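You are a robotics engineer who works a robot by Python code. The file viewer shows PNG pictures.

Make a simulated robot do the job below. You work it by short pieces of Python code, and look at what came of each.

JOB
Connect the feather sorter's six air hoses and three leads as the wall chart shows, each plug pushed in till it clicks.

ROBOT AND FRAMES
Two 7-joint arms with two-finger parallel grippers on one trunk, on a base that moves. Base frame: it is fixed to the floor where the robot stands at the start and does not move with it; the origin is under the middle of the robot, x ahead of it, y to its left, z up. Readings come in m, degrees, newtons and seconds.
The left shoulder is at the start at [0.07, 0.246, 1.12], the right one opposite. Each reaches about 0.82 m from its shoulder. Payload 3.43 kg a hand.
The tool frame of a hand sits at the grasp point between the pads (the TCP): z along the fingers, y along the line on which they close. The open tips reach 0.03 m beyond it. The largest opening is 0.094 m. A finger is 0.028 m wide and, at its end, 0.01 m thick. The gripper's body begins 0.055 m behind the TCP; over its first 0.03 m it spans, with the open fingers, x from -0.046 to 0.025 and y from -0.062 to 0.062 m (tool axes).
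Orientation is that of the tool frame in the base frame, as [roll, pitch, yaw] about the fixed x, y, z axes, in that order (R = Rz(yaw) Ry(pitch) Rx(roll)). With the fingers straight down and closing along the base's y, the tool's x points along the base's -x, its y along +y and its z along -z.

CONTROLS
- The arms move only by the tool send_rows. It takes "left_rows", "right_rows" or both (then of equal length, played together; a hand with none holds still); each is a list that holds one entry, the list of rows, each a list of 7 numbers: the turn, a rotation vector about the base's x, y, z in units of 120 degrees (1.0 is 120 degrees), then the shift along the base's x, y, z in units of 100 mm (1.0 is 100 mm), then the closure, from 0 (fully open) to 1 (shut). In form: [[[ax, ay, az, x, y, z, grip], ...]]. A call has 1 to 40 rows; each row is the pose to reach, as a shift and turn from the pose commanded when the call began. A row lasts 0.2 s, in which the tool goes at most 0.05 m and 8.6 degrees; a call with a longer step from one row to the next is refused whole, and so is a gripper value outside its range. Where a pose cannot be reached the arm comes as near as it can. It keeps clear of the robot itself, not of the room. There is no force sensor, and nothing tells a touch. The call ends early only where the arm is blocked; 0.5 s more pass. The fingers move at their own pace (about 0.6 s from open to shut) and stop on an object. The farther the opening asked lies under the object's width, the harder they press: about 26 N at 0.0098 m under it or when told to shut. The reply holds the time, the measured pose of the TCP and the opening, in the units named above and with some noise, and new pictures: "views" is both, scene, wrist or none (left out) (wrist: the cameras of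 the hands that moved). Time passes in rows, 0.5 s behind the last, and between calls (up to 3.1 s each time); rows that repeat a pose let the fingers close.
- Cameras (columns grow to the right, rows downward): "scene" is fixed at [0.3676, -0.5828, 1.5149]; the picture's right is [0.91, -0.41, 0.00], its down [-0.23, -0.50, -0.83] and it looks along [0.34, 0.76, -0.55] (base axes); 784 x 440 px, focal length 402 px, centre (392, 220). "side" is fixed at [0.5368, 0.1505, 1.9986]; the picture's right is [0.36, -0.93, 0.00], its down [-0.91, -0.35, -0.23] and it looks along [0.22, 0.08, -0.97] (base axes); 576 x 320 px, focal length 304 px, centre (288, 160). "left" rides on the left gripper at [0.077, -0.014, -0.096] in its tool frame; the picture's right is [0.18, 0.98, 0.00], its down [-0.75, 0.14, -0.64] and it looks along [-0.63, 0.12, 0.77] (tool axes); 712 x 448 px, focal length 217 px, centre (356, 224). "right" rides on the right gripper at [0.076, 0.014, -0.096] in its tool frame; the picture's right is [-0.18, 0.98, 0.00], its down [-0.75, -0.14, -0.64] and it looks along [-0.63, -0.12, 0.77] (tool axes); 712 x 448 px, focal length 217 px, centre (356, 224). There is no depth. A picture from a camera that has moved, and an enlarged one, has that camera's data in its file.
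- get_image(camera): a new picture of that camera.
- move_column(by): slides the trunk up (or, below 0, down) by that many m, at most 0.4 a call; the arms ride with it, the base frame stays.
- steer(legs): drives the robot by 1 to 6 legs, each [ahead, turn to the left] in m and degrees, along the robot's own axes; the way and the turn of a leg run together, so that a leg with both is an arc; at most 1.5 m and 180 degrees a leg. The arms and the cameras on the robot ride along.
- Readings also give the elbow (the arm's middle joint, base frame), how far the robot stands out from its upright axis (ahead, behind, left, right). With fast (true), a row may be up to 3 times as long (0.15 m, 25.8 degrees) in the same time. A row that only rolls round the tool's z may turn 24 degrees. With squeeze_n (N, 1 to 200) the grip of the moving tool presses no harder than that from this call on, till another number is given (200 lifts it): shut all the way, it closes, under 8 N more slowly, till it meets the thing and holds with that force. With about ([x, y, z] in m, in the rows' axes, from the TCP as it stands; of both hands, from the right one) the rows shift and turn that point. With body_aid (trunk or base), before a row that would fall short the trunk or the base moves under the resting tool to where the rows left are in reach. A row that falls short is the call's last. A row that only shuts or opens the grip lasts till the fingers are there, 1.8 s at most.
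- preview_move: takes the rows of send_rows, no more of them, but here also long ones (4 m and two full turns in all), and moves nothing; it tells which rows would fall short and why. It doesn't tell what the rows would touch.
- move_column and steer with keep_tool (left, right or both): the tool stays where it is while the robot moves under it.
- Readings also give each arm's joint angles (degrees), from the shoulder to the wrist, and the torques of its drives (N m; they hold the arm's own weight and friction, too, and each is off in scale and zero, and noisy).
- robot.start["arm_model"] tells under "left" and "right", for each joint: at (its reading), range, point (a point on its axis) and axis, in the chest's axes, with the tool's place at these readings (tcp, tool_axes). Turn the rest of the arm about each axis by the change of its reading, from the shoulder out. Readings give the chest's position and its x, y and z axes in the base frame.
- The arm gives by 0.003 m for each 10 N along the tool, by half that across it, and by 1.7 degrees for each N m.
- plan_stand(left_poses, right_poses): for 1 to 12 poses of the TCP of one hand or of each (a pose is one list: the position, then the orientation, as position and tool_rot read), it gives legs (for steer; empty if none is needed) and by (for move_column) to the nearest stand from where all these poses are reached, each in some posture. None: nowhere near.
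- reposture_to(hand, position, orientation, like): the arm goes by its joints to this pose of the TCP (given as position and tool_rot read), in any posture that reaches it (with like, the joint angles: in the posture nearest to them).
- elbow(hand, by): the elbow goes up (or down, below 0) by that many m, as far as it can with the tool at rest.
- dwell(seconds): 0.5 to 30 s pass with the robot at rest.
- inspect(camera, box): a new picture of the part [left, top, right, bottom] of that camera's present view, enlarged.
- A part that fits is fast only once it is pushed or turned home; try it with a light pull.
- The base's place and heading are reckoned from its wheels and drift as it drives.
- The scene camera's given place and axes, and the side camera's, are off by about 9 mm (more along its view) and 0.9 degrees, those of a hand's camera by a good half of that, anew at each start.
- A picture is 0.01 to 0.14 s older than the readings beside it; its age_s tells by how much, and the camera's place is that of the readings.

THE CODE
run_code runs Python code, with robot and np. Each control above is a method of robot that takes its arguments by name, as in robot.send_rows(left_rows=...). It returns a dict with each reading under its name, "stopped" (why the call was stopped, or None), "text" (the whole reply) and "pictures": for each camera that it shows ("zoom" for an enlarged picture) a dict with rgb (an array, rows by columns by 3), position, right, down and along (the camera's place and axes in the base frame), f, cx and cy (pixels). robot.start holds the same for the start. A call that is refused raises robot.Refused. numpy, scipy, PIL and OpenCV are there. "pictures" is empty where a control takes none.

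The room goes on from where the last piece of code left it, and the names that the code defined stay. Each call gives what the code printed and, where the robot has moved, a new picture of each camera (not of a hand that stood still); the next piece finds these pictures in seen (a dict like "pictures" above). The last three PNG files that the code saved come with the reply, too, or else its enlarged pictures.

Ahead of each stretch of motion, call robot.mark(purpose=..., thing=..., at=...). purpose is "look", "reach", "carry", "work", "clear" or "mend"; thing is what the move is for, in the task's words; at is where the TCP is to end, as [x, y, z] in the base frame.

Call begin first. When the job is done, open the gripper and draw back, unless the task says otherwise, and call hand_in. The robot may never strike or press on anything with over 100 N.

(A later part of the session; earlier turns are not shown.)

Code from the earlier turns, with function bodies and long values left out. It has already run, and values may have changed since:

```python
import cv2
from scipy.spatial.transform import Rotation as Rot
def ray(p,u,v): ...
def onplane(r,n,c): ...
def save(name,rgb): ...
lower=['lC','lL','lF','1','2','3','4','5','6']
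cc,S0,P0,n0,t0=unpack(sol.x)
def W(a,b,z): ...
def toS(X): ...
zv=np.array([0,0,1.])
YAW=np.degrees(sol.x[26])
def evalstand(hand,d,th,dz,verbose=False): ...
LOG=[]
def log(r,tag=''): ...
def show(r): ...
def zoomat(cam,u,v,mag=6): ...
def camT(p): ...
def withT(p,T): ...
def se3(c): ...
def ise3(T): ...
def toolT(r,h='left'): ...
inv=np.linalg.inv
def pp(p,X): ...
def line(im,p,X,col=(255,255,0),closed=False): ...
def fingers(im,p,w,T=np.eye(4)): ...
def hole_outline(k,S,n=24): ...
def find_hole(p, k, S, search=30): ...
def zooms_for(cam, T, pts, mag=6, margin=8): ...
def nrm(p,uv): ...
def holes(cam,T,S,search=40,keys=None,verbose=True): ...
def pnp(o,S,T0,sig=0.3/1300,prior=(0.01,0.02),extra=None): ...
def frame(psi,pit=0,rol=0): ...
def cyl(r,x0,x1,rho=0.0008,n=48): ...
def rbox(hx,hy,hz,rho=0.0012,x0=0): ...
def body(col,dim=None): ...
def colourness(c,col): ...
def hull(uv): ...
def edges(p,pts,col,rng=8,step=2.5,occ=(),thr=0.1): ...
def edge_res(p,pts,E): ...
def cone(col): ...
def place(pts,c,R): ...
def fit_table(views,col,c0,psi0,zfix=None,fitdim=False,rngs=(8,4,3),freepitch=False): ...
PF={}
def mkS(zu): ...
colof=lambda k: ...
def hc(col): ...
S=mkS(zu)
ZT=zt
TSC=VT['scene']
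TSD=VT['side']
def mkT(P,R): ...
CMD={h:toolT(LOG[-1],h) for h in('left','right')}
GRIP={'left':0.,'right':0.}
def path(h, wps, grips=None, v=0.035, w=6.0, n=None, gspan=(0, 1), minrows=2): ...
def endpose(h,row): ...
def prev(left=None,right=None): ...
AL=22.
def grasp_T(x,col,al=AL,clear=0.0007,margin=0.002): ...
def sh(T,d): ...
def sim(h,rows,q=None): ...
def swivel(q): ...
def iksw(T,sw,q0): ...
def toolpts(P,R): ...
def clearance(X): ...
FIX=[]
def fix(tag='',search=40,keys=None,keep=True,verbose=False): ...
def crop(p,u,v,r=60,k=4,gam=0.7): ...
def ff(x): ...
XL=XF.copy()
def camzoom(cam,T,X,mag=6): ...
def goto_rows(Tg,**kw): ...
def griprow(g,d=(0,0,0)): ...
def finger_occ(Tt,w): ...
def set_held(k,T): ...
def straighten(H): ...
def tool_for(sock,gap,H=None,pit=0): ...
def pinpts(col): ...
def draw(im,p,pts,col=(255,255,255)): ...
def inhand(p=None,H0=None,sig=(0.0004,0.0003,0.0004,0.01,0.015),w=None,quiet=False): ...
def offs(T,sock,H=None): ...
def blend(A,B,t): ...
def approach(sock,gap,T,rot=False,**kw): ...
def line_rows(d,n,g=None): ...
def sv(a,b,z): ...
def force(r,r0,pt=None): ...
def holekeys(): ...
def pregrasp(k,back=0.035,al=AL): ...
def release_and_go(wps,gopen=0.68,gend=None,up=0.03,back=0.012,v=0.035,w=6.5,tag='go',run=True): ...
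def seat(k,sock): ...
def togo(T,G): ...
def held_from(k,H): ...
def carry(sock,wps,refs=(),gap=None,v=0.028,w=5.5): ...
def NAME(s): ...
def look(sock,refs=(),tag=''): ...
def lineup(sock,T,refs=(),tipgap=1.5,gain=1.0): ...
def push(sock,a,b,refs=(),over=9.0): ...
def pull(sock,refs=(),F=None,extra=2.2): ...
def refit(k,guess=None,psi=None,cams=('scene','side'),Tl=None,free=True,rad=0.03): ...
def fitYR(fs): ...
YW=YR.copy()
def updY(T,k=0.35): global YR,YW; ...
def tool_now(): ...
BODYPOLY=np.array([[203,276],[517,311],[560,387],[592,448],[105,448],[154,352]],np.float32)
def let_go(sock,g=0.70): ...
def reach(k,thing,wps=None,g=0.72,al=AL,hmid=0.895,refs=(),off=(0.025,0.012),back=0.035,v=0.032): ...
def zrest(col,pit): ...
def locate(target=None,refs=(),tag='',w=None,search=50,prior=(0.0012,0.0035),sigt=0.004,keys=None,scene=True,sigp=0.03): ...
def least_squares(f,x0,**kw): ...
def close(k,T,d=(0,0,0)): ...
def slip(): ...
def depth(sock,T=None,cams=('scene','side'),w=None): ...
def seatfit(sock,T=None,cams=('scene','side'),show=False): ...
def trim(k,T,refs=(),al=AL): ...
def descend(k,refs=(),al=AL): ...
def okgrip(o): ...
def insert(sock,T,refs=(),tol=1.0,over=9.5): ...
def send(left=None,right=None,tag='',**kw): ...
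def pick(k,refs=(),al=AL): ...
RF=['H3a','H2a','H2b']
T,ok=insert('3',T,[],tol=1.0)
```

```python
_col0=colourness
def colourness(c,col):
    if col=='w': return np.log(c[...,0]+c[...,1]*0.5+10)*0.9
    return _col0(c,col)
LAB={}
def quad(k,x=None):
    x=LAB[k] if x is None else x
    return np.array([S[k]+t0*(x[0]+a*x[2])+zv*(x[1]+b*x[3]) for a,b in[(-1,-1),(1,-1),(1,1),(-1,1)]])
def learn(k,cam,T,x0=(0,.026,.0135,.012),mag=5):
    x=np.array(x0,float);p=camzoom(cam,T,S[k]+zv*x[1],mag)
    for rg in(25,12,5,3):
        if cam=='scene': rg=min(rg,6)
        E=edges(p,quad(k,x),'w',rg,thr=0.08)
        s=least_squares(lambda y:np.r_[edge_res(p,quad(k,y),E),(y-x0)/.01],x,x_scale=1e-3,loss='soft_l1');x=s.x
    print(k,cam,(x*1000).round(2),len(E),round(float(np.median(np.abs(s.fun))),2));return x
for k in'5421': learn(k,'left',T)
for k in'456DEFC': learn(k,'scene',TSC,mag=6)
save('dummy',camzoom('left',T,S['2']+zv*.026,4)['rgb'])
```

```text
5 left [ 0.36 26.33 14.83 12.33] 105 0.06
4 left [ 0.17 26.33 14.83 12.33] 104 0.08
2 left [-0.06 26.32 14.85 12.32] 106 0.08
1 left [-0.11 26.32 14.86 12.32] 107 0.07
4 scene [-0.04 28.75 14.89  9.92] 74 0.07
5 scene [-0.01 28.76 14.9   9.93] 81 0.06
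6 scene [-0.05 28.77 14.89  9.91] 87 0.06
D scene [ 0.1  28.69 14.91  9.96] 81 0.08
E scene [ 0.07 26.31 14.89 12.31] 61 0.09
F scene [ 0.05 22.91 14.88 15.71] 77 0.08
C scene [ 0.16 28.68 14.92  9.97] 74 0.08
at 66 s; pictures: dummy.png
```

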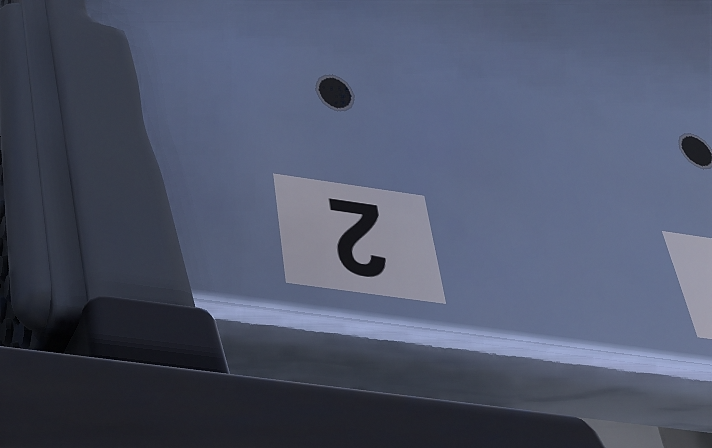

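```python
for k in '123456ABCDEF': LAB[k]=np.array([0,.02633,.01486,.01232])
_b=np.c_[(BODYPOLY-[356,224])/217.1,np.ones(len(BODYPOLY))]*0.03;BODY3=_b@XL[:3,:3].T+XL[:3,3]
_fo=finger_occ
def finger_occ(Tt,w):
    return _fo(Tt,w)[:-1]+[BODY3@Tt[:3,:3].T+Tt[:3,3]]
def locate(target=None,refs=(),tag='',w=None,search=50,prior=(0.0012,0.0035),sigt=0.004,keys=None,scene=True,sigp=0.03,nlab=6):
    T=tool_now()@XL;w=w or LOG[-1]['left_grip_width'];T0=T.copy()
    keys=holekeys() if keys is None else keys
    occ=finger_occ(T@inv(XL),w);base=withT({'f':217.1,'cx':356,'cy':224},T);oh=[hull(pp(base,o)).astype(np.float32) for o in occ]
    def vis(X,mg=4):
        if (X-T[:3,3])@T[:3,2]<0.03: return False
        u,v=pp(base,X)[0]
        if not(8<u<704 and 8<v<440): return False
        return all(cv2.pointPolygonTest(o,(float(u),float(v)),True)<-mg for o in oh)
    keys=[k for k in keys if vis(S[k])];o=holes('left',T,S,search,keys,False) if keys else {}
    if o: T,_,_=pnp(o,S,T,prior=prior)
    def face(X): d=X-T[:3,3];return d@n0/np.linalg.norm(d)
    ls=[k for k in LAB if vis(quad(k).mean(0),6) and face(S[k])>0.35 and not(k in lower and (T[2,3]-S[k][2]-.04)/-toS(T[:3,3])[0]>9)]
    ls=sorted(ls,key=lambda k:np.linalg.norm(S[k]-T[:3,3]))[:nlab]
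    def lz(k):
        uv=pp(base,quad(k));m=min(6,0.75*712/np.ptp(uv[:,0]),0.75*448/np.ptp(uv[:,1]));return camzoom('left',T,quad(k).mean(0),m)
    lzs={k:lz(k) for k in ls}
    ks=([target] if target else [])+[k for k in refs if k!=target and vis(PF[k][:3],2)];zs={k:camzoom('left',T,PF[k][:3]) for k in ks}
    sv=camzoom('scene',TSC,PF[target][:3]) if target and scene else None
    x=np.r_[ise3(inv(T0)@T),np.zeros(4)];BD={k:body(colof(k)) for k in ks}
    def full(k,x):
        y=PF[k][:5].copy()
        if k==target:y[[0,1,3,4]]+=x[6:10];y[2]=zrest(colof(k),y[4])
        return y
    def pose(k,x): y=full(k,x);return y[:3],frame(y[3],y[4])
    for rg in(16,8,4,3):
        T=T0@se3(x[:6]);occ=finger_occ(T@inv(XL),w)
        E={k:edges(withT(zs[k],T),place(BD[k],*pose(k,x)),colof(k),rg,occ=occ+[place(cone(colof(k)),*pose(k,x))]) for k in ks}
        EL={k:edges(withT(lzs[k],T),quad(k),'w',rg,step=8,occ=occ,thr=0.08) for k in ls}
        Es=edges(sv,place(BD[target],*pose(target,x)),colof(target),min(rg,5),occ=occ[:-1]+[place(cone(colof(target)),*pose(target,x))]) if sv else np.zeros((0,4))
        if len(Es)<25: Es=np.zeros((0,4))
        def f(x):
            T=T0@se3(x[:6]);r=[x[:3]/prior[0],x[3:6]/prior[1],x[6:8]/sigt,[x[8]/0.1,x[9]/sigp]]
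            if o:
                d=(np.array([S[k] for k in o])-T[:3,3])@T[:3,:3];r.append(((d[:,:2]/d[:,2:]-np.array(list(o.values())))*1300/0.5).ravel())
            for k in ks: r.append(edge_res(withT(zs[k],T),place(BD[k],*pose(k,x)),E[k])/(1.5 if k==target else 8))
            for k in ls: r.append(edge_res(withT(lzs[k],T),quad(k),EL[k])/2.0)
            if len(Es): r.append(edge_res(sv,place(BD[target],*pose(target,x)),Es)/2)
            return np.concatenate(r)
        s=least_squares(f,x,x_scale=np.r_[[1e-3]*8,.02,.02],loss='cauchy' if rg<5 else 'soft_l1');x=s.x
    T=T0@se3(x[:6]);d=T@inv(XL);d0=T0@inv(XL)
    med=lambda r:(round(float(np.median(np.abs(r))),1) if len(r) else None)
    print('locate',tag,list(o),'labels',{k:med(edge_res(withT(lzs[k],T),quad(k),EL[k])) for k in ls},{k:(len(E[k]),med(edge_res(withT(zs[k],T),place(BD[k],*pose(k,x)),E[k]))) for k in ks},
      'vs reading',((toS(d[:3,3])-toS(d0[:3,3]))*1000).round(1),'sd',(np.sqrt(np.diag(np.linalg.inv(s.jac.T@s.jac)))[:3]*1000).round(2),*(('plug shift',(x[6:8]*1000).round(2),round(np.degrees(x[8]),1),'pitch up',round(np.degrees(full(target,x)[4]),1)) if target else ()))
    if target:
        c,R=pose(target,x);im=zs[target]['rgb'].copy();draw(im,withT(zs[target],T),place(BD[target],c,R));save('loc',im)
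        PF[target]=full(target,x)
    FIX.append(dict(cmd=CMD['left'].copy(),r=LOG[-1],T=T,o=o,tag=tag));updY(T)
    return T
T,a,b=look('3',[],'with labels')
def insert(sock,T,refs=(),tol=1.0,over=9.5,extra=2.2):
    a,b=offs(T,sock);n=0
    while np.hypot(a[1],a[2])>tol and n<3:
        T,a,b=lineup(sock,T,refs,gain=0.85);n+=1
    if np.hypot(a[1],a[2])>tol+0.2: print('NOT LINED UP');return T,False
    T,a,b,F=push(sock,a,b,refs,over)
    m=b[0]+b[2]/0.7;print('depth along the line of sight',round(m,2))
    if m<-0.8 or b[0]<-2: print('NOT HOME');return T,False
    b0=b;T,a,b,F=pull(sock,refs,extra=extra)
    return T,b[0]+b[2]/0.7>m-0.7
let_go('3',0.72)
RF=['H2a','H1a','H1b']
T=reach('H2b','air hose plug for valve 2',g=0.72,refs=RF,hmid=0.9)
if T is not None and pick('H2b',RF): T=carry('2',[sh(tool_now(),[0,0,0.022])],[])
```

```text
locate with labels 3 ['lF', 'A', '1', '2'] labels {'4': 0.1, '2': 0.1, '5': 0.1, '1': 0.2} {} vs reading [ 0.2  0.4 -0. ] sd [0.04 0.07 0.02]
3 tip (a,b,z) [7.86 0.14 0.48] front [-0.13 -0.02  0.13] yaw 1.09 pitch up 2.48 roll 0.13
>> open t 66.4 stopped None err [-0.5 -0.6 -2. ] [ 0.2  0.  -0. ] w 0.0267 q [136, 39, 34, 111, -69, -62, 95] elbow b 0.09
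every row is in reach
>> pre H2b t 68.1 stopped None err [-1.3 -1.5  0.3] [-0.4 -0.1 -0.2] w 0.0267 q [150, 54, 20, 126, -79, -66, 104] elbow b 0.17
locate pre H2b ['uF', 'uC', 'lC', 'lF'] labels {'3': 0.1, '4': 0.1} {'H2b': (139, 0.3), 'H2a': (103, 1.2), 'H1a': (96, 0.2), 'H1b': (142, 1.0)} vs reading [-0.5 -0.6  0.8] sd [0.08 0.09 0.04] plug shift [-0.49 -0.28] -0.5 pitch up 1.9
>> down H2b t 69.2 stopped None err [-0.2  0.3  0.5] [-0.1  0.1 -0. ] w 0.0267 q [143, 53, 20, 122, -84, -62, 104] elbow b 0.16
locate at H2b ['lC', 'lF'] labels {'4': 0.1} {'H2b': (135, 0.5), 'H2a': (76, 1.2), 'H1a': (142, 1.1), 'H1b': (95, 0.6)} vs reading [-0.6 -1.3  0.1] sd [0.16 0.17 0.05] plug shift [-0.12 -0.08] 0.4 pitch up 1.8
to go fwd,left,up [ 2.04  0.66 -0.63] yaw 0.6
>> close H2b t 69.8 stopped None err [-0.   0.3  0.4] [-0.1  0.1 -0. ] w 0.0125 q [143, 53, 20, 122, -84, -62, 104] elbow b 0.16
in hand: n 29 res 0.22 shift (along,left,up) mm [1.   0.02 0.25] yaw,pitch-down [ 0.52 -0.9 ]
held H2b [-5.6   0.02 31.15] [-0.945  0.009  0.328] finger margin 5.42
every row is in reach
>> to 2 t 71.4 stopped None err [-0.3 -0.2 -0.2] [-0.1 -0.1  0. ] w 0.0125 q [146, 54, 24, 118, -71, -65, 87] elbow b 0.17
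locate pre 2 ['uL', 'lF', '1'] labels {'3': 0.1, '1': 0.1, '4': 0.1} {} vs reading [-0.4 -0.4  0.1] sd [0.07 0.09 0.03]
slip (along,left,up) mm [0.13 0.04 0.04] pitch-down,yaw [0.59 0.05]
2 tip (a,b,z) [-3.52 -0.43 -0.19] front [-11.52  -0.44  -0.13] yaw 0.11 pitch up -0.38 roll -0.05
at 71 s; pictures: scene, left, side, loc.png, inhand.png
```

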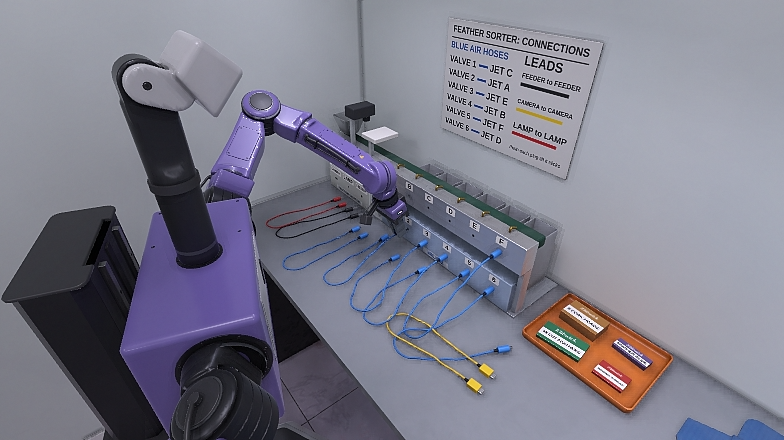

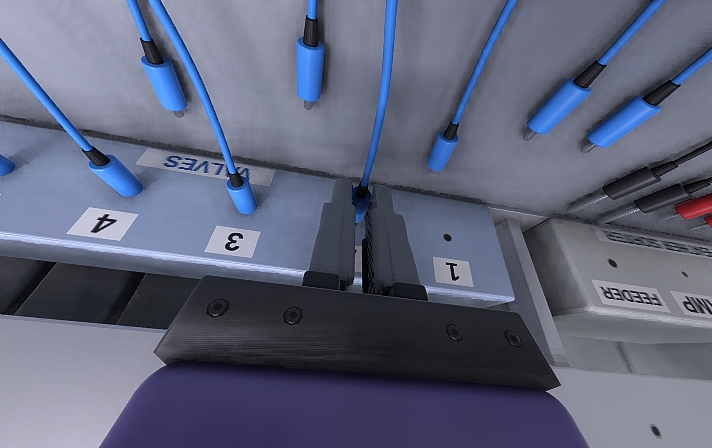

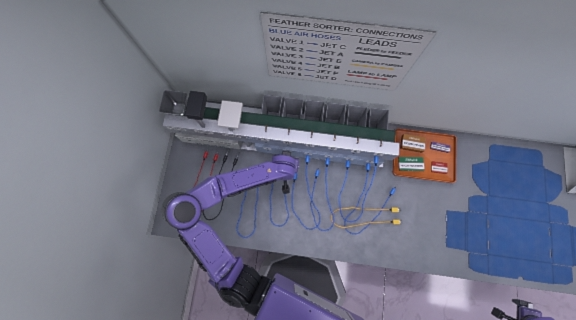

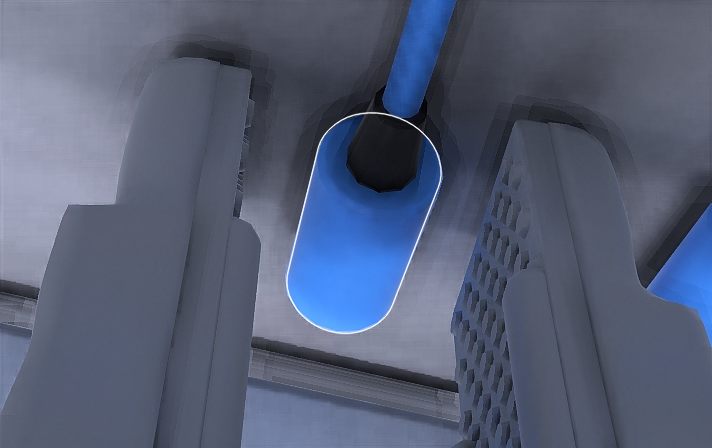

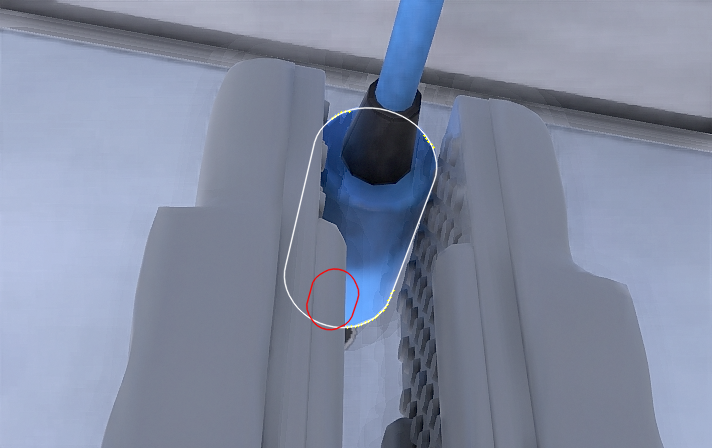

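```python
T,ok=insert('2',T,[],tol=1.0);print(ok)
```

```text
2 tip (a,b,z) [-3.52 -0.43 -0.19] front [-11.52  -0.44  -0.13] yaw 0.11 pitch up -0.38 roll -0.05
>> push t 73.1 stopped None err [-8.3 -1.7  0.7] [0.  0.7 0.2] w 0.0124 q [143, 52, 26, 113, -68, -65, 83] elbow b 0.16
locate pushed 2 ['lF', '1'] labels {'3': 0.1, '1': 0.1, '4': 0.1} {} vs reading [-0.2 -0.4 -0.8] sd [0.06 0.23 0.03]
2 tip (a,b,z) [ 9.02  0.2  -0.54] front [ 1.02  0.18 -0.35] yaw 0.16 pitch up -1.33 roll 0.09
slip (along,left,up) mm [0.18 0.04 0.09] pitch-down,yaw [0.03 0.  ]
2 tip (a,b,z) [ 9.07  0.18 -0.29] front [ 1.07  0.17 -0.18] yaw 0.11 pitch up -0.78 roll 0.09
force [15.1 -1.9  1.8]
depth along the line of sight 0.81
>> light pull t 74.1 stopped None err [ 2.8  1.8 -1.9] [ 0.2 -0.5  0.3] w 0.0124 q [145, 52, 25, 115, -71, -64, 86] elbow b 0.16
locate pulled 2 ['lF', '1'] labels {'3': 0.1, '1': 0.1, '4': 0.1} {} vs reading [-0.6 -1.1  1.3] sd [0.06 0.22 0.03]
2 tip (a,b,z) [ 9.08  0.23 -0.23] front [ 1.08  0.2  -0.3 ] yaw 0.26 pitch up 0.49 roll 0.12
force [-8.3 -1.6  2.9]
True
at 74 s; pictures: scene, left, side, inhand.png
```

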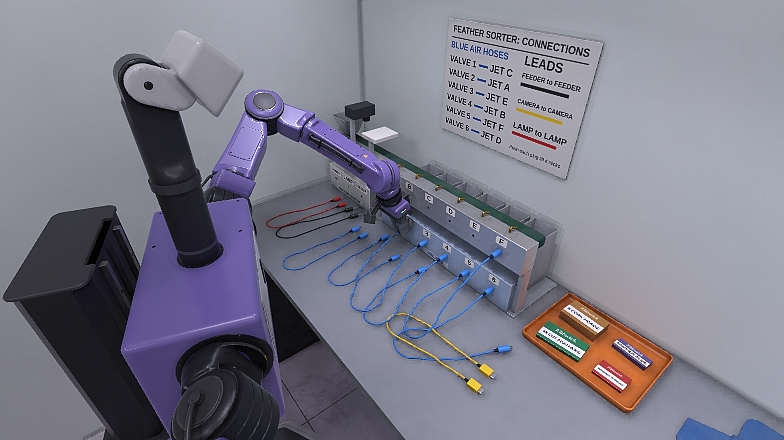

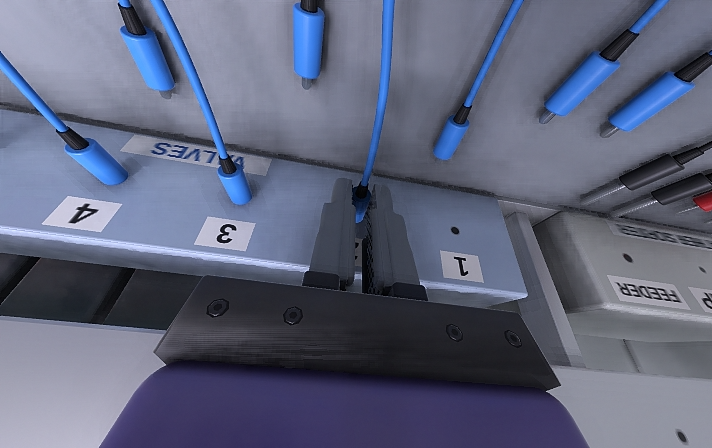

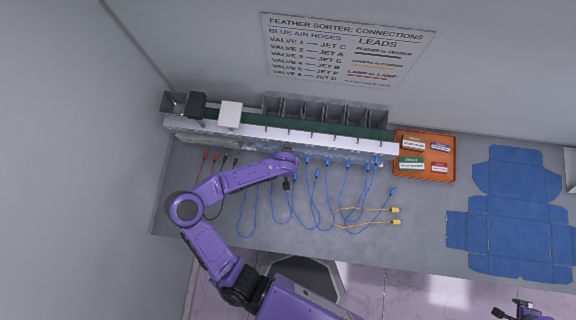

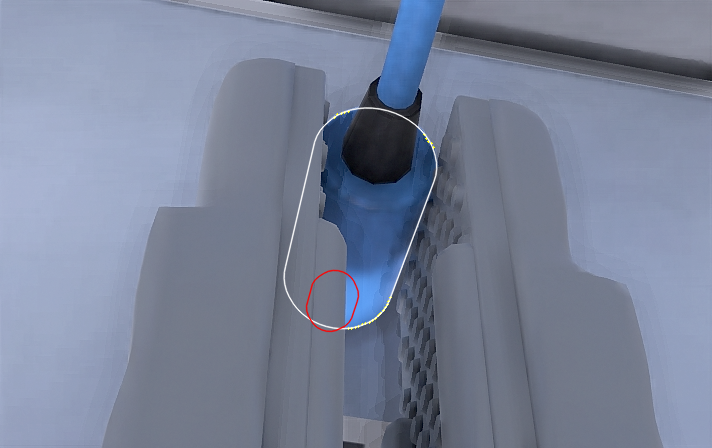

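```python
def descend(k,refs=(),al=AL):
    G,P=pregrasp(k,al=al);e=np.r_[G[:2,2],0];e/=np.linalg.norm(e);G2=sh(G,-e*0.0004)
    r=send(path('left',[YW@sh(G2,-G[:3,2]*0.012),YW@G2],v=0.02),tag='down '+k)
    T=locate(k,refs,'at '+k,sigt=0.001);G,P=pregrasp(k,al=al);return T,G,togo(T,G)
def okgrip(o): return -1.5<o[0]<2.1 and abs(o[1])<2.5 and -1.6<o[2]<1.5
let_go('2',0.72)
RF=['H1a','R1','R2']
T=reach('H1b','air hose plug for valve 1',g=0.72,refs=RF,hmid=0.9)
if T is not None and pick('H1b',RF): T=carry('1',[sh(tool_now(),[0,0,0.03])],[])
```

```text
>> open t 74.9 stopped None err [-1.5 -0.1  1.4] [-0.1  0.3  0.2] w 0.0266 q [145, 52, 25, 115, -70, -65, 85] elbow b 0.16
every row is in reach
>> pre H1b t 76.7 stopped None err [-1.5  0.2  2. ] [-0.   0.1 -0.2] w 0.0266 q [149, 112, 33, 138, -84, -110, 87] elbow b 0.26
locate pre H1b ['uF', 'lC', 'lL', 'lF', 'C'] labels {'C': 0.2, '3': 0.1, '4': 0.1} {'H1b': (139, 0.3), 'H1a': (107, 1.0), 'R1': (141, 1.4), 'R2': (141, 1.7)} vs reading [ 1.6 -1.9 -1.7] sd [0.13 0.11 0.06] plug shift [-0.45 -0.2 ] -1.2 pitch up 1.5
>> down H1b t 77.9 stopped None err [-0.2  0.1  0. ] [0.1 0.2 0.1] w 0.0266 q [149, 111, 27, 134, -92, -103, 82] elbow b 0.26
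locate at H1b ['lC', 'lL'] labels {'3': 0.1} {'H1b': (137, 0.3), 'H1a': (70, 0.6), 'R1': (141, 1.1), 'R2': (140, 1.3)} vs reading [0.3 0.  0.4] sd [0.31 0.42 0.14] plug shift [-0.48  0.04] 0.4 pitch up 1.2
to go fwd,left,up [-0.17 -0.08 -0.39] yaw 0.3
>> close H1b t 78.5 stopped None err [-0.3  0.1  0. ] [0.1 0.1 0.2] w 0.0127 q [149, 111, 27, 134, -92, -103, 82] elbow b 0.26
in hand: n 33 res 0.29 shift (along,left,up) mm [ 0.36 -0.01 -0.01] yaw,pitch-down [0.83 0.15]
held H1b [-2.75 -0.01 30.26] [-0.933  0.015  0.359] finger margin 2.58
every row is in reach
>> to 1 t 80.3 stopped None err [ 0.4 -1.   0. ] [ 0.1 -0.3  0. ] w 0.0127 q [145, 82, 31, 120, -80, -84, 80] elbow b 0.25
locate pre 1 ['uC', 'lC', 'lL', 'lF'] labels {'2': 0.1, '3': 0.1} {} vs reading [-1.1 -0.4 -0.1] sd [0.07 0.07 0.03]
slip (along,left,up) mm [0.13 0.01 0.07] pitch-down,yaw [0.32 0.25]
1 tip (a,b,z) [-3.77 -1.31 -0.05] front [-11.77  -1.36  -0.03] yaw 0.32 pitch up -0.15 roll 0.02
at 80 s; pictures: scene, left, side, loc.png, inhand.png
```

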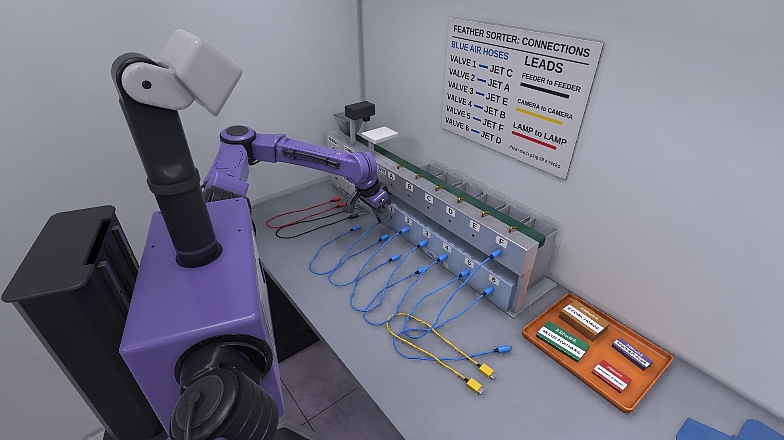

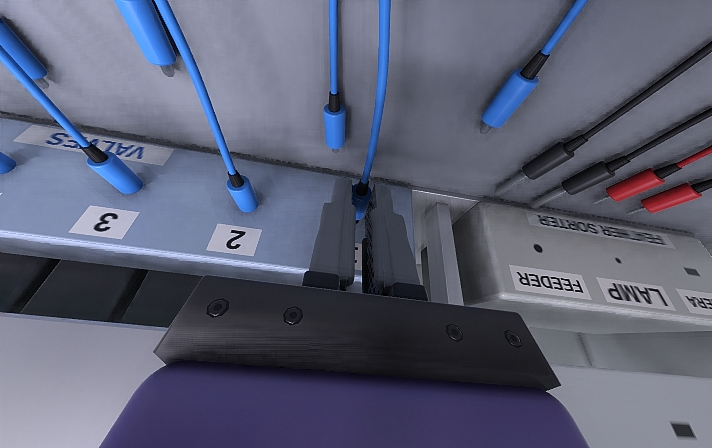

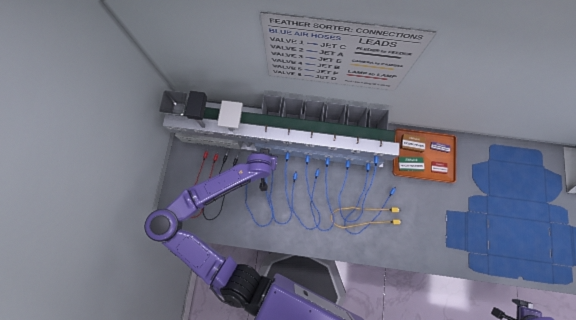

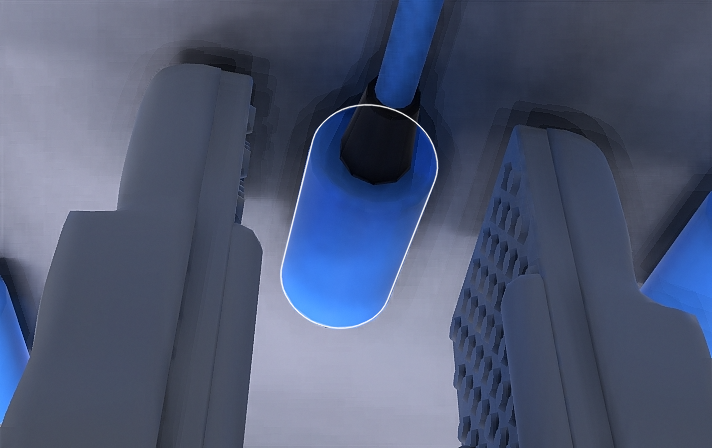

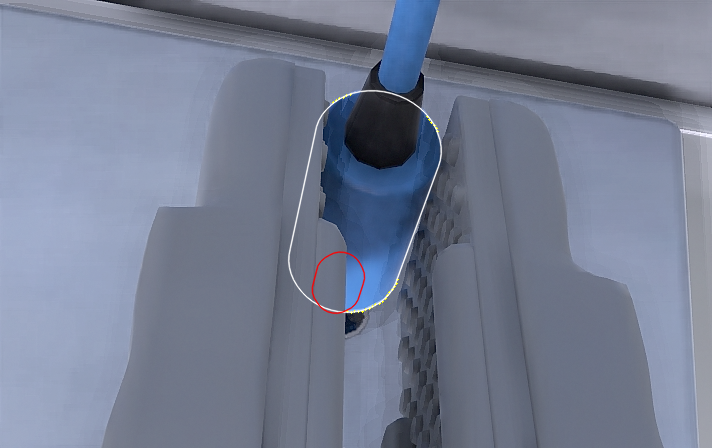

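```python
T,ok=insert('1',T,[],tol=1.0,extra=1.8);print(ok)
def refit(k,guess=None,psi=None,cams=('scene','side'),Tl=None,rad=0.03,pit=0.06):
    col=colof(k);c=np.array(PF[k][:3] if guess is None else guess,float);ps=PF[k][3] if psi is None else np.radians(YAW+psi)
    TT={'scene':TSC,'side':TSD,'left':Tl};vs=[camzoom(cm,TT[cm],c,6 if cm!='left' else 2.5) for cm in cams];cs=[]
    for p in vs:
        dist=(c-p['position'])@p['along'];kk=int(0.0075*p['f']/dist)|1
        m=cv2.morphologyEx((colourness(p['rgb'].astype(float),col)>(0.36 if col=='k' else 0.17)).astype(np.uint8),cv2.MORPH_OPEN,cv2.getStructuringElement(cv2.MORPH_ELLIPSE,(kk,kk)))
        n,L,st,ce=cv2.connectedComponentsWithStats(m)
        X=[onplane(ray(p,*(ce[i]+.5)),zv,ZT+hc(col)) for i in range(1,n) if st[i,4]>kk*kk*1.2]
        X=[x for x in X if np.linalg.norm(x-c)<rad]
        if X: cs.append(min(X,key=lambda x:np.linalg.norm(x-c)))
    if cs: c=np.mean(cs,0)
    best=None;B=body(col)
    def mk(x): return np.r_[x[:2],zrest(col,x[3])],frame(x[2],x[3])
    for dp in(0,-0.3,0.3):
        x=np.r_[c[:2],ps+dp,0]
        for rg in(12,8,5,3):
            Es=[edges(p,place(B,*mk(x)),col,rg,occ=[place(cone(col),*mk(x))]) for p in vs]
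            s=least_squares(lambda y:np.concatenate([edge_res(p,place(B,*mk(y)),E) for p,E in zip(vs,Es)]+[[y[3]/pit],(y[:3]-x[:3])/[.02,.02,1]]),x,x_scale=[1e-3,1e-3,.03,.03],loss='soft_l1');x=s.x
        st=[(len(E),round(float(np.median(np.abs(edge_res(p,place(B,*mk(x)),E)))),2) if len(E) else 9) for p,E in zip(vs,Es)]
        sc_=sum(a/(0.3+b) for a,b in st)
        if best is None or sc_>best[0]: best=(sc_,x,st)
    _,x,st=best;c,R=mk(x);d=c-PF[k][:3];PF[k]=np.r_[c,x[2],x[3]];ims=[]
    for p in vs:
        im=p['rgb'].copy();draw(im,p,place(B,c,R));draw(im,p,place(pinpts(col),c,R),(255,0,0))
        u,v=pp(p,c)[0];ims.append(crop({'rgb':im},u,v,110,2,1))
    save('refit_'+k,np.hstack(ims));print('refit',k,toS(c).round(4),'psi',round(np.degrees(x[2])-YAW,1),'pitch',round(np.degrees(x[3]),1),'moved mm',(d*1000).round(1),st)
refit('H3a',guess=W(-.075,-.12,.794),cams=('scene','side'));refit('H1a',cams=('scene','left'),Tl=T);refit('H2a',cams=('scene','left'),Tl=T)
```

```text
1 tip (a,b,z) [-3.77 -1.31 -0.05] front [-11.77  -1.36  -0.03] yaw 0.32 pitch up -0.15 roll 0.02
1 tip (a,b,z) [-3.77 -1.31 -0.05] front [-11.77  -1.36  -0.03] yaw 0.32 pitch up -0.15 roll 0.02
>> line up t 81.0 stopped None err [-0.3  0.3  1. ] [ 0.2 -0.3  0. ] w 0.0126 q [145, 82, 31, 120, -80, -84, 80] elbow b 0.25
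locate line 1 ['uC', 'lC', 'lL', 'lF'] labels {'2': 0.1, '3': 0.1} {} vs reading [-0.6 -0.9 -0.6] sd [0.07 0.07 0.03]
1 tip (a,b,z) [-1.71  0.59  0.44] front [-9.71  0.54  0.46] yaw 0.32 pitch up -0.15 roll 0.06
>> push t 82.6 stopped None err [-9.9 -1.3  1. ] [-0.2  1.2 -0.1] w 0.0126 q [143, 77, 31, 115, -76, -81, 77] elbow b 0.23
locate pushed 1 ['lL', 'lF'] labels {'2': 0.1, '3': 0.1} {} vs reading [ 0.3 -0.8 -0.1] sd [0.09 0.25 0.03]
1 tip (a,b,z) [ 7.82  0.48 -0.45] front [-0.17  0.45 -0.23] yaw 0.21 pitch up -1.56 roll 0.07
slip (along,left,up) mm [ 0.65 -0.1   0.26] pitch-down,yaw [-0.73 -0.59]
1 tip (a,b,z) [8.35 0.06 0.11] front [0.35 0.15 0.18] yaw -0.64 pitch up -0.51 roll 0.05
force [20.6 -1.9  1.6]
depth along the line of sight 0.62
>> light pull t 83.7 stopped None err [ 0.4  0.4 -0.1] [ 0.  -0.2  0. ] w 0.0126 q [145, 80, 31, 118, -79, -82, 78] elbow b 0.24
locate pulled 1 ['lL', 'lF'] labels {'2': 0.1, '3': 0.1} {} vs reading [0.5 0.2 0.3] sd [0.08 0.27 0.03]
1 tip (a,b,z) [8.39 0.08 0.21] front [0.39 0.16 0.08] yaw -0.59 pitch up 0.91 roll 0.12
force [-1.9 -1.4 -0.5]
True
refit H3a [-0.0808 -0.1198  0.7945] psi 4.0 pitch -1.4 moved mm [12.6 12.7  0.3] [(54, 0.88), (39, 0.79)]
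refit H1a [-0.0854  0.0702  0.7945] psi -0.8 pitch 1.6 moved mm [4.3 5.8 0.3] [(50, 0.35), (143, 0.09)]
refit H2a [-0.0464 -0.0245  0.7944] psi 6.6 pitch 1.1 moved mm [0.7 0.7 0.2] [(51, 0.3), (115, 0.58)]
at 84 s; pictures: scene, left, side, refit_H3a.png, refit_H1a.png, refit_H2a.png
```

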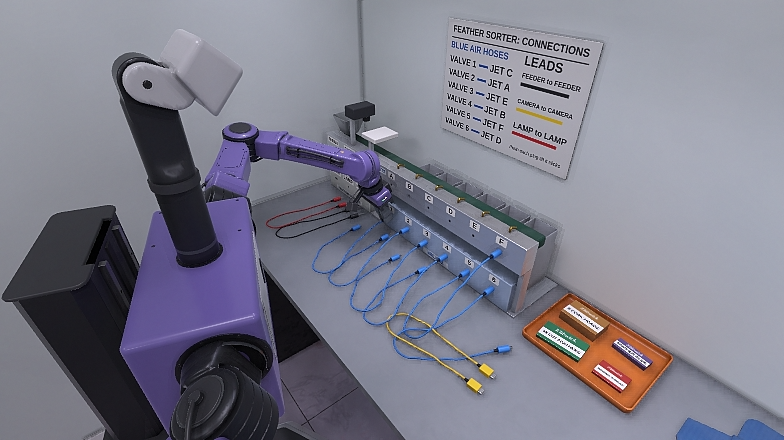

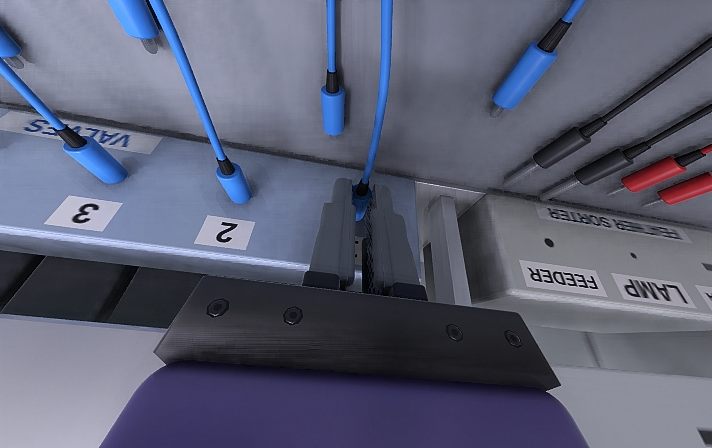

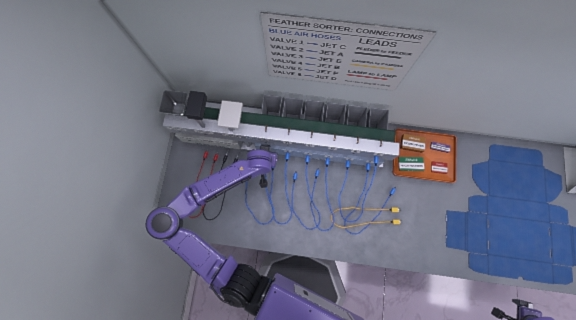

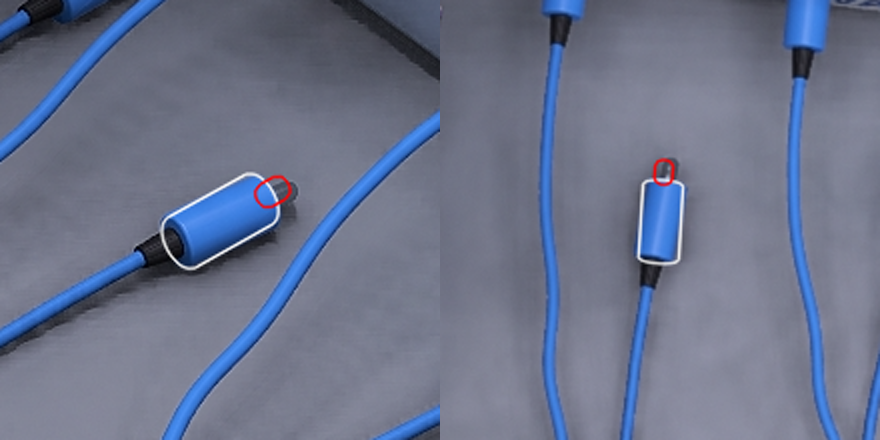

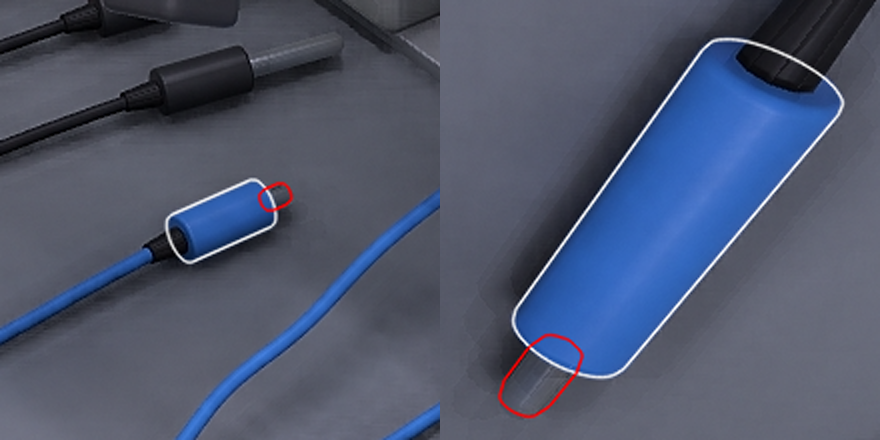

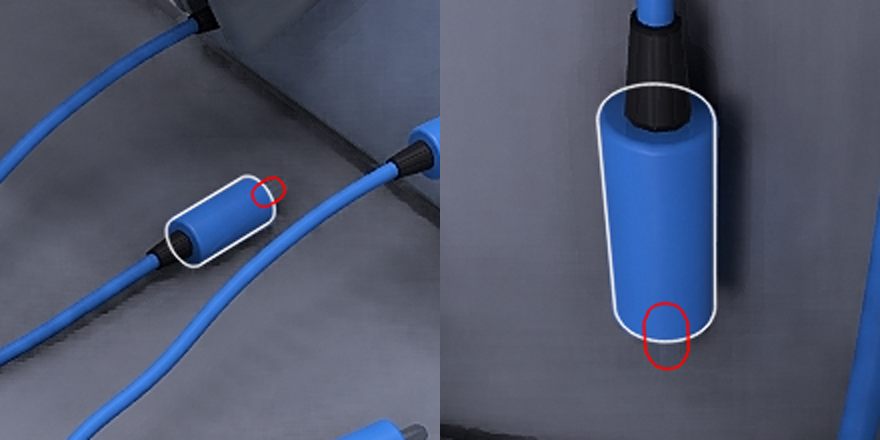

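```python
let_go('1',0.74)
G,P=pregrasp('H2a');w1=sh(P,zv*0.035)
RF=['H1a']
T=reach('H2a','air hose plug for jet A',wps=[w1],g=0.755,refs=RF)
```

```text
>> open t 84.2 stopped None err [-1.3 -0.5  0.6] [ 0.2 -0.3  0.1] w 0.0242 q [145, 80, 31, 118, -79, -82, 79] elbow b 0.24
every row is in reach
>> pre H2a t 85.9 stopped None err [-1.5 -1.  -0.9] [ 0.1 -0.2  0. ] w 0.0234 q [146, 79, 28, 128, -84, -86, 99] elbow b 0.24
locate pre H2a ['uF', 'uC', 'lC', 'lF', 'C'] labels {'2': 0.1, '1': 0.1, '3': 0.1} {'H2a': (139, 0.3), 'H1a': (115, 0.7)} vs reading [0.5 0.8 0.1] sd [0.07 0.09 0.05] plug shift [-0.33 -0.21] -1.6 pitch up 1.8
at 86 s; pictures: scene, left, side, loc.png
```

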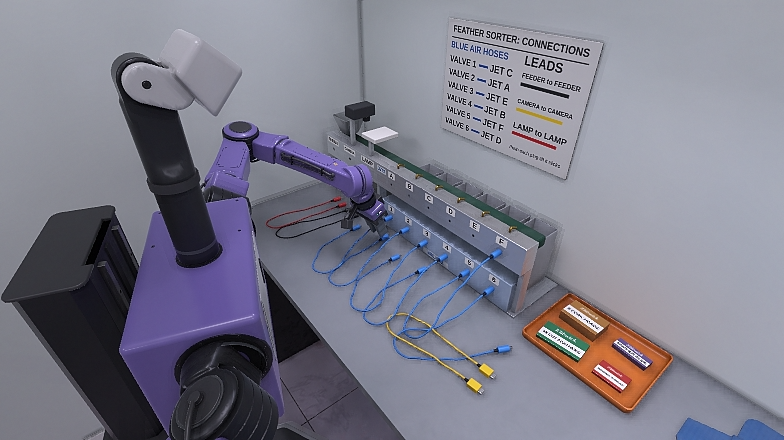

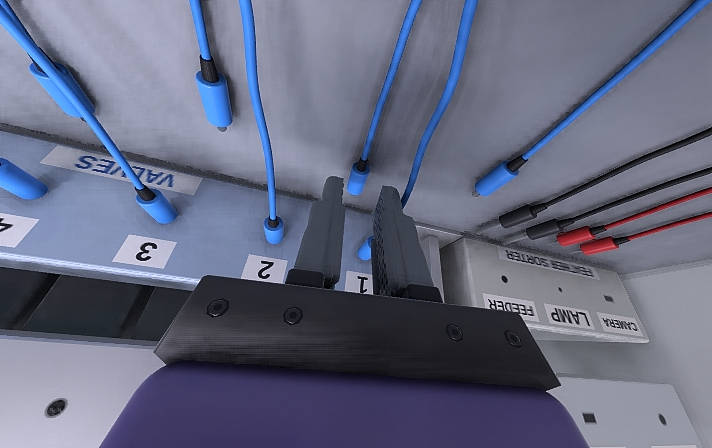

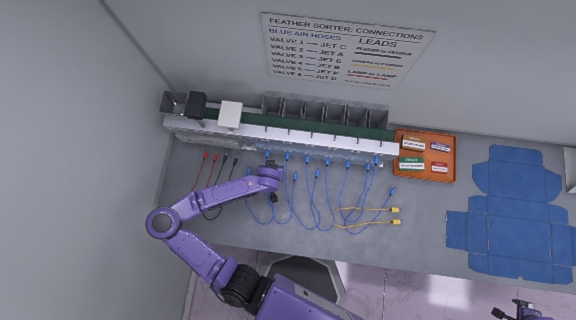

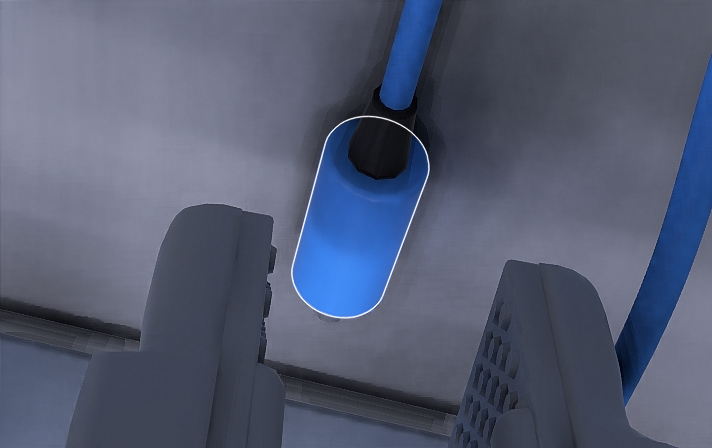

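```python
if pick('H2a',RF):
    Tn=tool_now();T=carry('A',[sh(Tn,zv*0.035-n0*0.004),sh(Tn,zv*0.10+t0*0.008)],[])
```

```text
>> down H2a t 87.2 stopped None err [-1.  -0.9 -2. ] [ 0.2 -0.1  0.1] w 0.0233 q [140, 76, 27, 125, -89, -77, 96] elbow b 0.23
locate at H2a ['lC', 'lL', 'lF'] labels {'3': 0.1} {'H2a': (118, 0.3), 'H1a': (111, 0.8)} vs reading [0.4 0.5 2.3] sd [0.14 0.19 0.07] plug shift [0.13 0.14] 0.1 pitch up 1.7
to go fwd,left,up [ 1.35  0.16 -0.31] yaw 0.0
>> close H2a t 87.8 stopped None err [-0.9 -0.8 -2.2] [ 0.2 -0.1  0.1] w 0.0123 q [140, 76, 27, 125, -89, -77, 96] elbow b 0.23
in hand: n 29 res 0.28 shift (along,left,up) mm [ 0.46 -0.12 -0.01] yaw,pitch-down [-0.06  0.31]
held H2a [-4.3  -0.12 30.69] [-0.935 -0.001  0.353] finger margin 4.15
every row is in reach
>> to A t 90.0 stopped None err [0.5 1.2 0.8] [-0.1  0.1 -0. ] w 0.0124 q [151, 80, 44, 116, -60, -103, 84] elbow b 0.24
locate pre A ['uF', 'uC', 'uL', 'lC', 'lF', 'B', 'C'] labels {'B': 0.1, 'C': 0.1, '1': 0.1, '2': 0.1, '3': 0.1, '4': 0.1} {} vs reading [-1.2 -0.7 -2. ] sd [0.06 0.06 0.02]
slip (along,left,up) mm [0.16 0.08 0.11] pitch-down,yaw [0.3  0.06]
A tip (a,b,z) [-3.31  0.47 -1.23] front [-11.31   0.46  -1.17] yaw 0.1 pitch up -0.41 roll 0.02
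at 90 s; pictures: scene, left, side, loc.png, inhand.png
```

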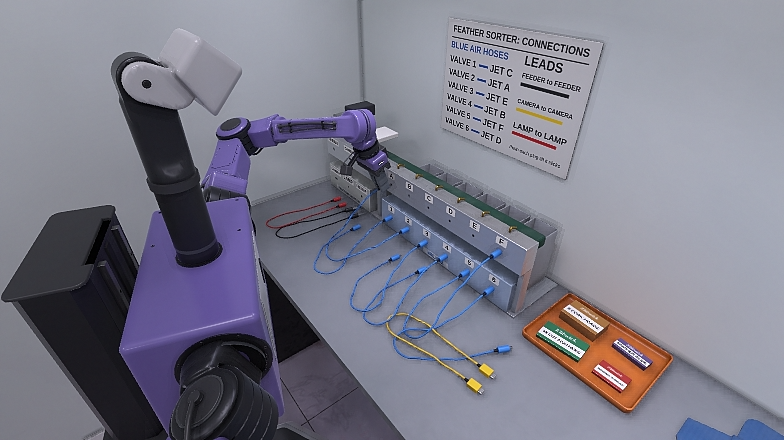

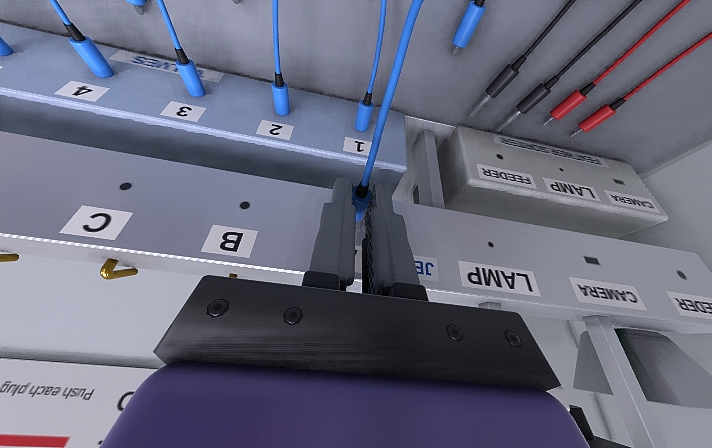

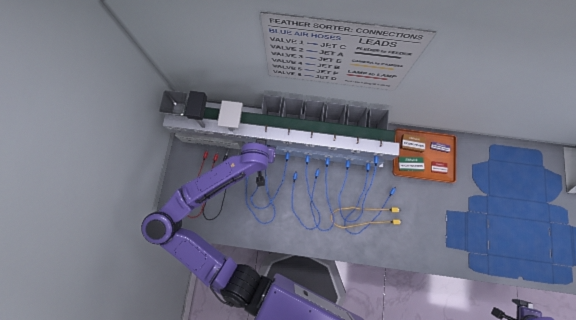

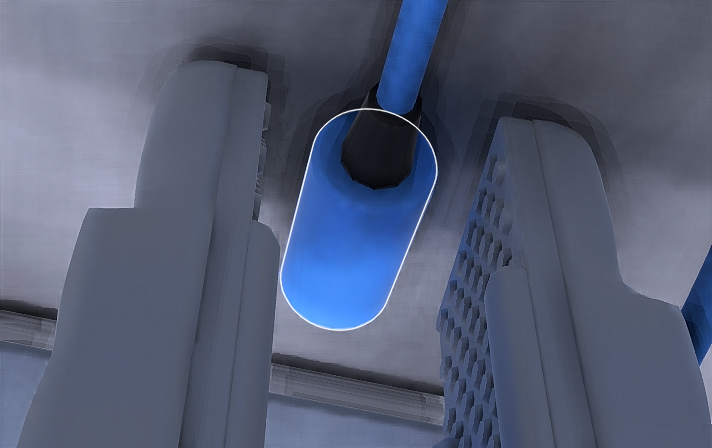

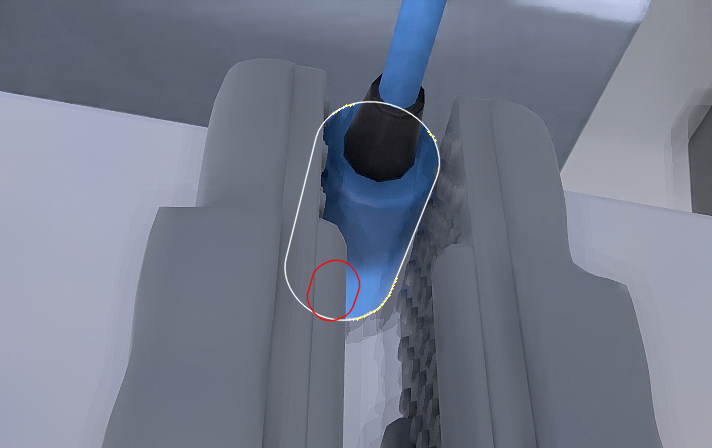

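```python
T,ok=insert('A',T,[],tol=1.0,extra=2.2);print(ok)
refit('H3a',cams=('scene',));refit('H4a',guess=W(-.055,-.205,.794),psi=0,cams=('scene',));refit('H1a',cams=('scene','left'),Tl=T)
KZ=[camzoom('left',T,W(-.035,.15,.794),5),camzoom('left',T,W(-.035,.23,.794),6),camzoom('scene',TSC,W(-.035,.19,.794))]
save('k1',KZ[0]['rgb']);save('k2',KZ[1]['rgb'])
```

```text
A tip (a,b,z) [-3.31  0.47 -1.23] front [-11.31   0.46  -1.17] yaw 0.1 pitch up -0.41 roll 0.02
A tip (a,b,z) [-3.31  0.47 -1.23] front [-11.31   0.46  -1.17] yaw 0.1 pitch up -0.41 roll 0.02
>> line up t 90.7 stopped None err [-0.9 -0.2  0.8] [-0.1  0.1 -0. ] w 0.0124 q [151, 79, 44, 116, -60, -103, 84] elbow b 0.24
locate line A ['uF', 'uC', 'uL', 'lC', 'lF', 'B', 'C'] labels {'B': 0.1, 'C': 0.1, '1': 0.1, '2': 0.1, '3': 0.1, '4': 0.1} {} vs reading [ 0.1 -0.2 -1.3] sd [0.06 0.06 0.02]
A tip (a,b,z) [-2.29 -0.65 -0.24] front [-10.29  -0.66  -0.19] yaw 0.12 pitch up -0.36 roll 0.02
>> push t 92.3 stopped None err [-8.5 -1.3  1.7] [-0.3  1.  -0. ] w 0.0124 q [148, 76, 45, 112, -58, -101, 81] elbow b 0.23
locate pushed A ['uF', 'uC', 'uL', 'lC', 'lF', 'B', 'C'] labels {'B': 0.1, 'C': 0.1, '1': 0.1, '2': 0.1, '3': 0.1, '4': 0.1} {} vs reading [-0.7 -0.6 -1.3] sd [0.05 0.05 0.02]
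A tip (a,b,z) [ 8.64 -0.04 -0.14] front [ 0.64 -0.06  0.05] yaw 0.1 pitch up -1.29 roll 0.02
slip (along,left,up) mm [0.12 0.11 0.16] pitch-down,yaw [-0.13  0.14]
A tip (a,b,z) [8.6  0.01 0.08] front [ 0.6  -0.02  0.2 ] yaw 0.17 pitch up -0.87 roll 0.02
force [20.8 -2.6  1. ]
depth along the line of sight 0.89
>> light pull t 93.2 stopped None err [1.4 0.3 0.1] [ 0.1 -0.2  0.1] w 0.0124 q [149, 78, 45, 114, -60, -102, 83] elbow b 0.23
locate pulled A ['uF', 'uC', 'uL', 'lC', 'lF', 'B', 'C'] labels {'B': 0.1, 'C': 0.1, '1': 0.1, '2': 0.1, '3': 0.1, '4': 0.1} {} vs reading [0.7 0.3 0.1] sd [0.06 0.06 0.02]
A tip (a,b,z) [8.59 0.02 0.15] front [ 0.59 -0.02  0.11] yaw 0.28 pitch up 0.32 roll 0.06
force [-3.4 -1.6 -1.1]
True
refit H3a [-0.0807 -0.1196  0.7943] psi 1.0 pitch 0.3 moved mm [ 0.1  0.2 -0.2] [(56, 0.61)]
refit H4a [-0.056  -0.206   0.7944] psi -7.7 pitch 1.1 moved mm [1.8 0.5 0.2] [(49, 0.12)]
refit H1a [-0.0842  0.0711  0.7942] psi -0.8 pitch -0.0 moved mm [ 0.9  1.2 -0.3] [(50, 0.29), (69, 0.13)]
at 93 s; pictures: scene, left, side, refit_H1a.png, k1.png, k2.png
```

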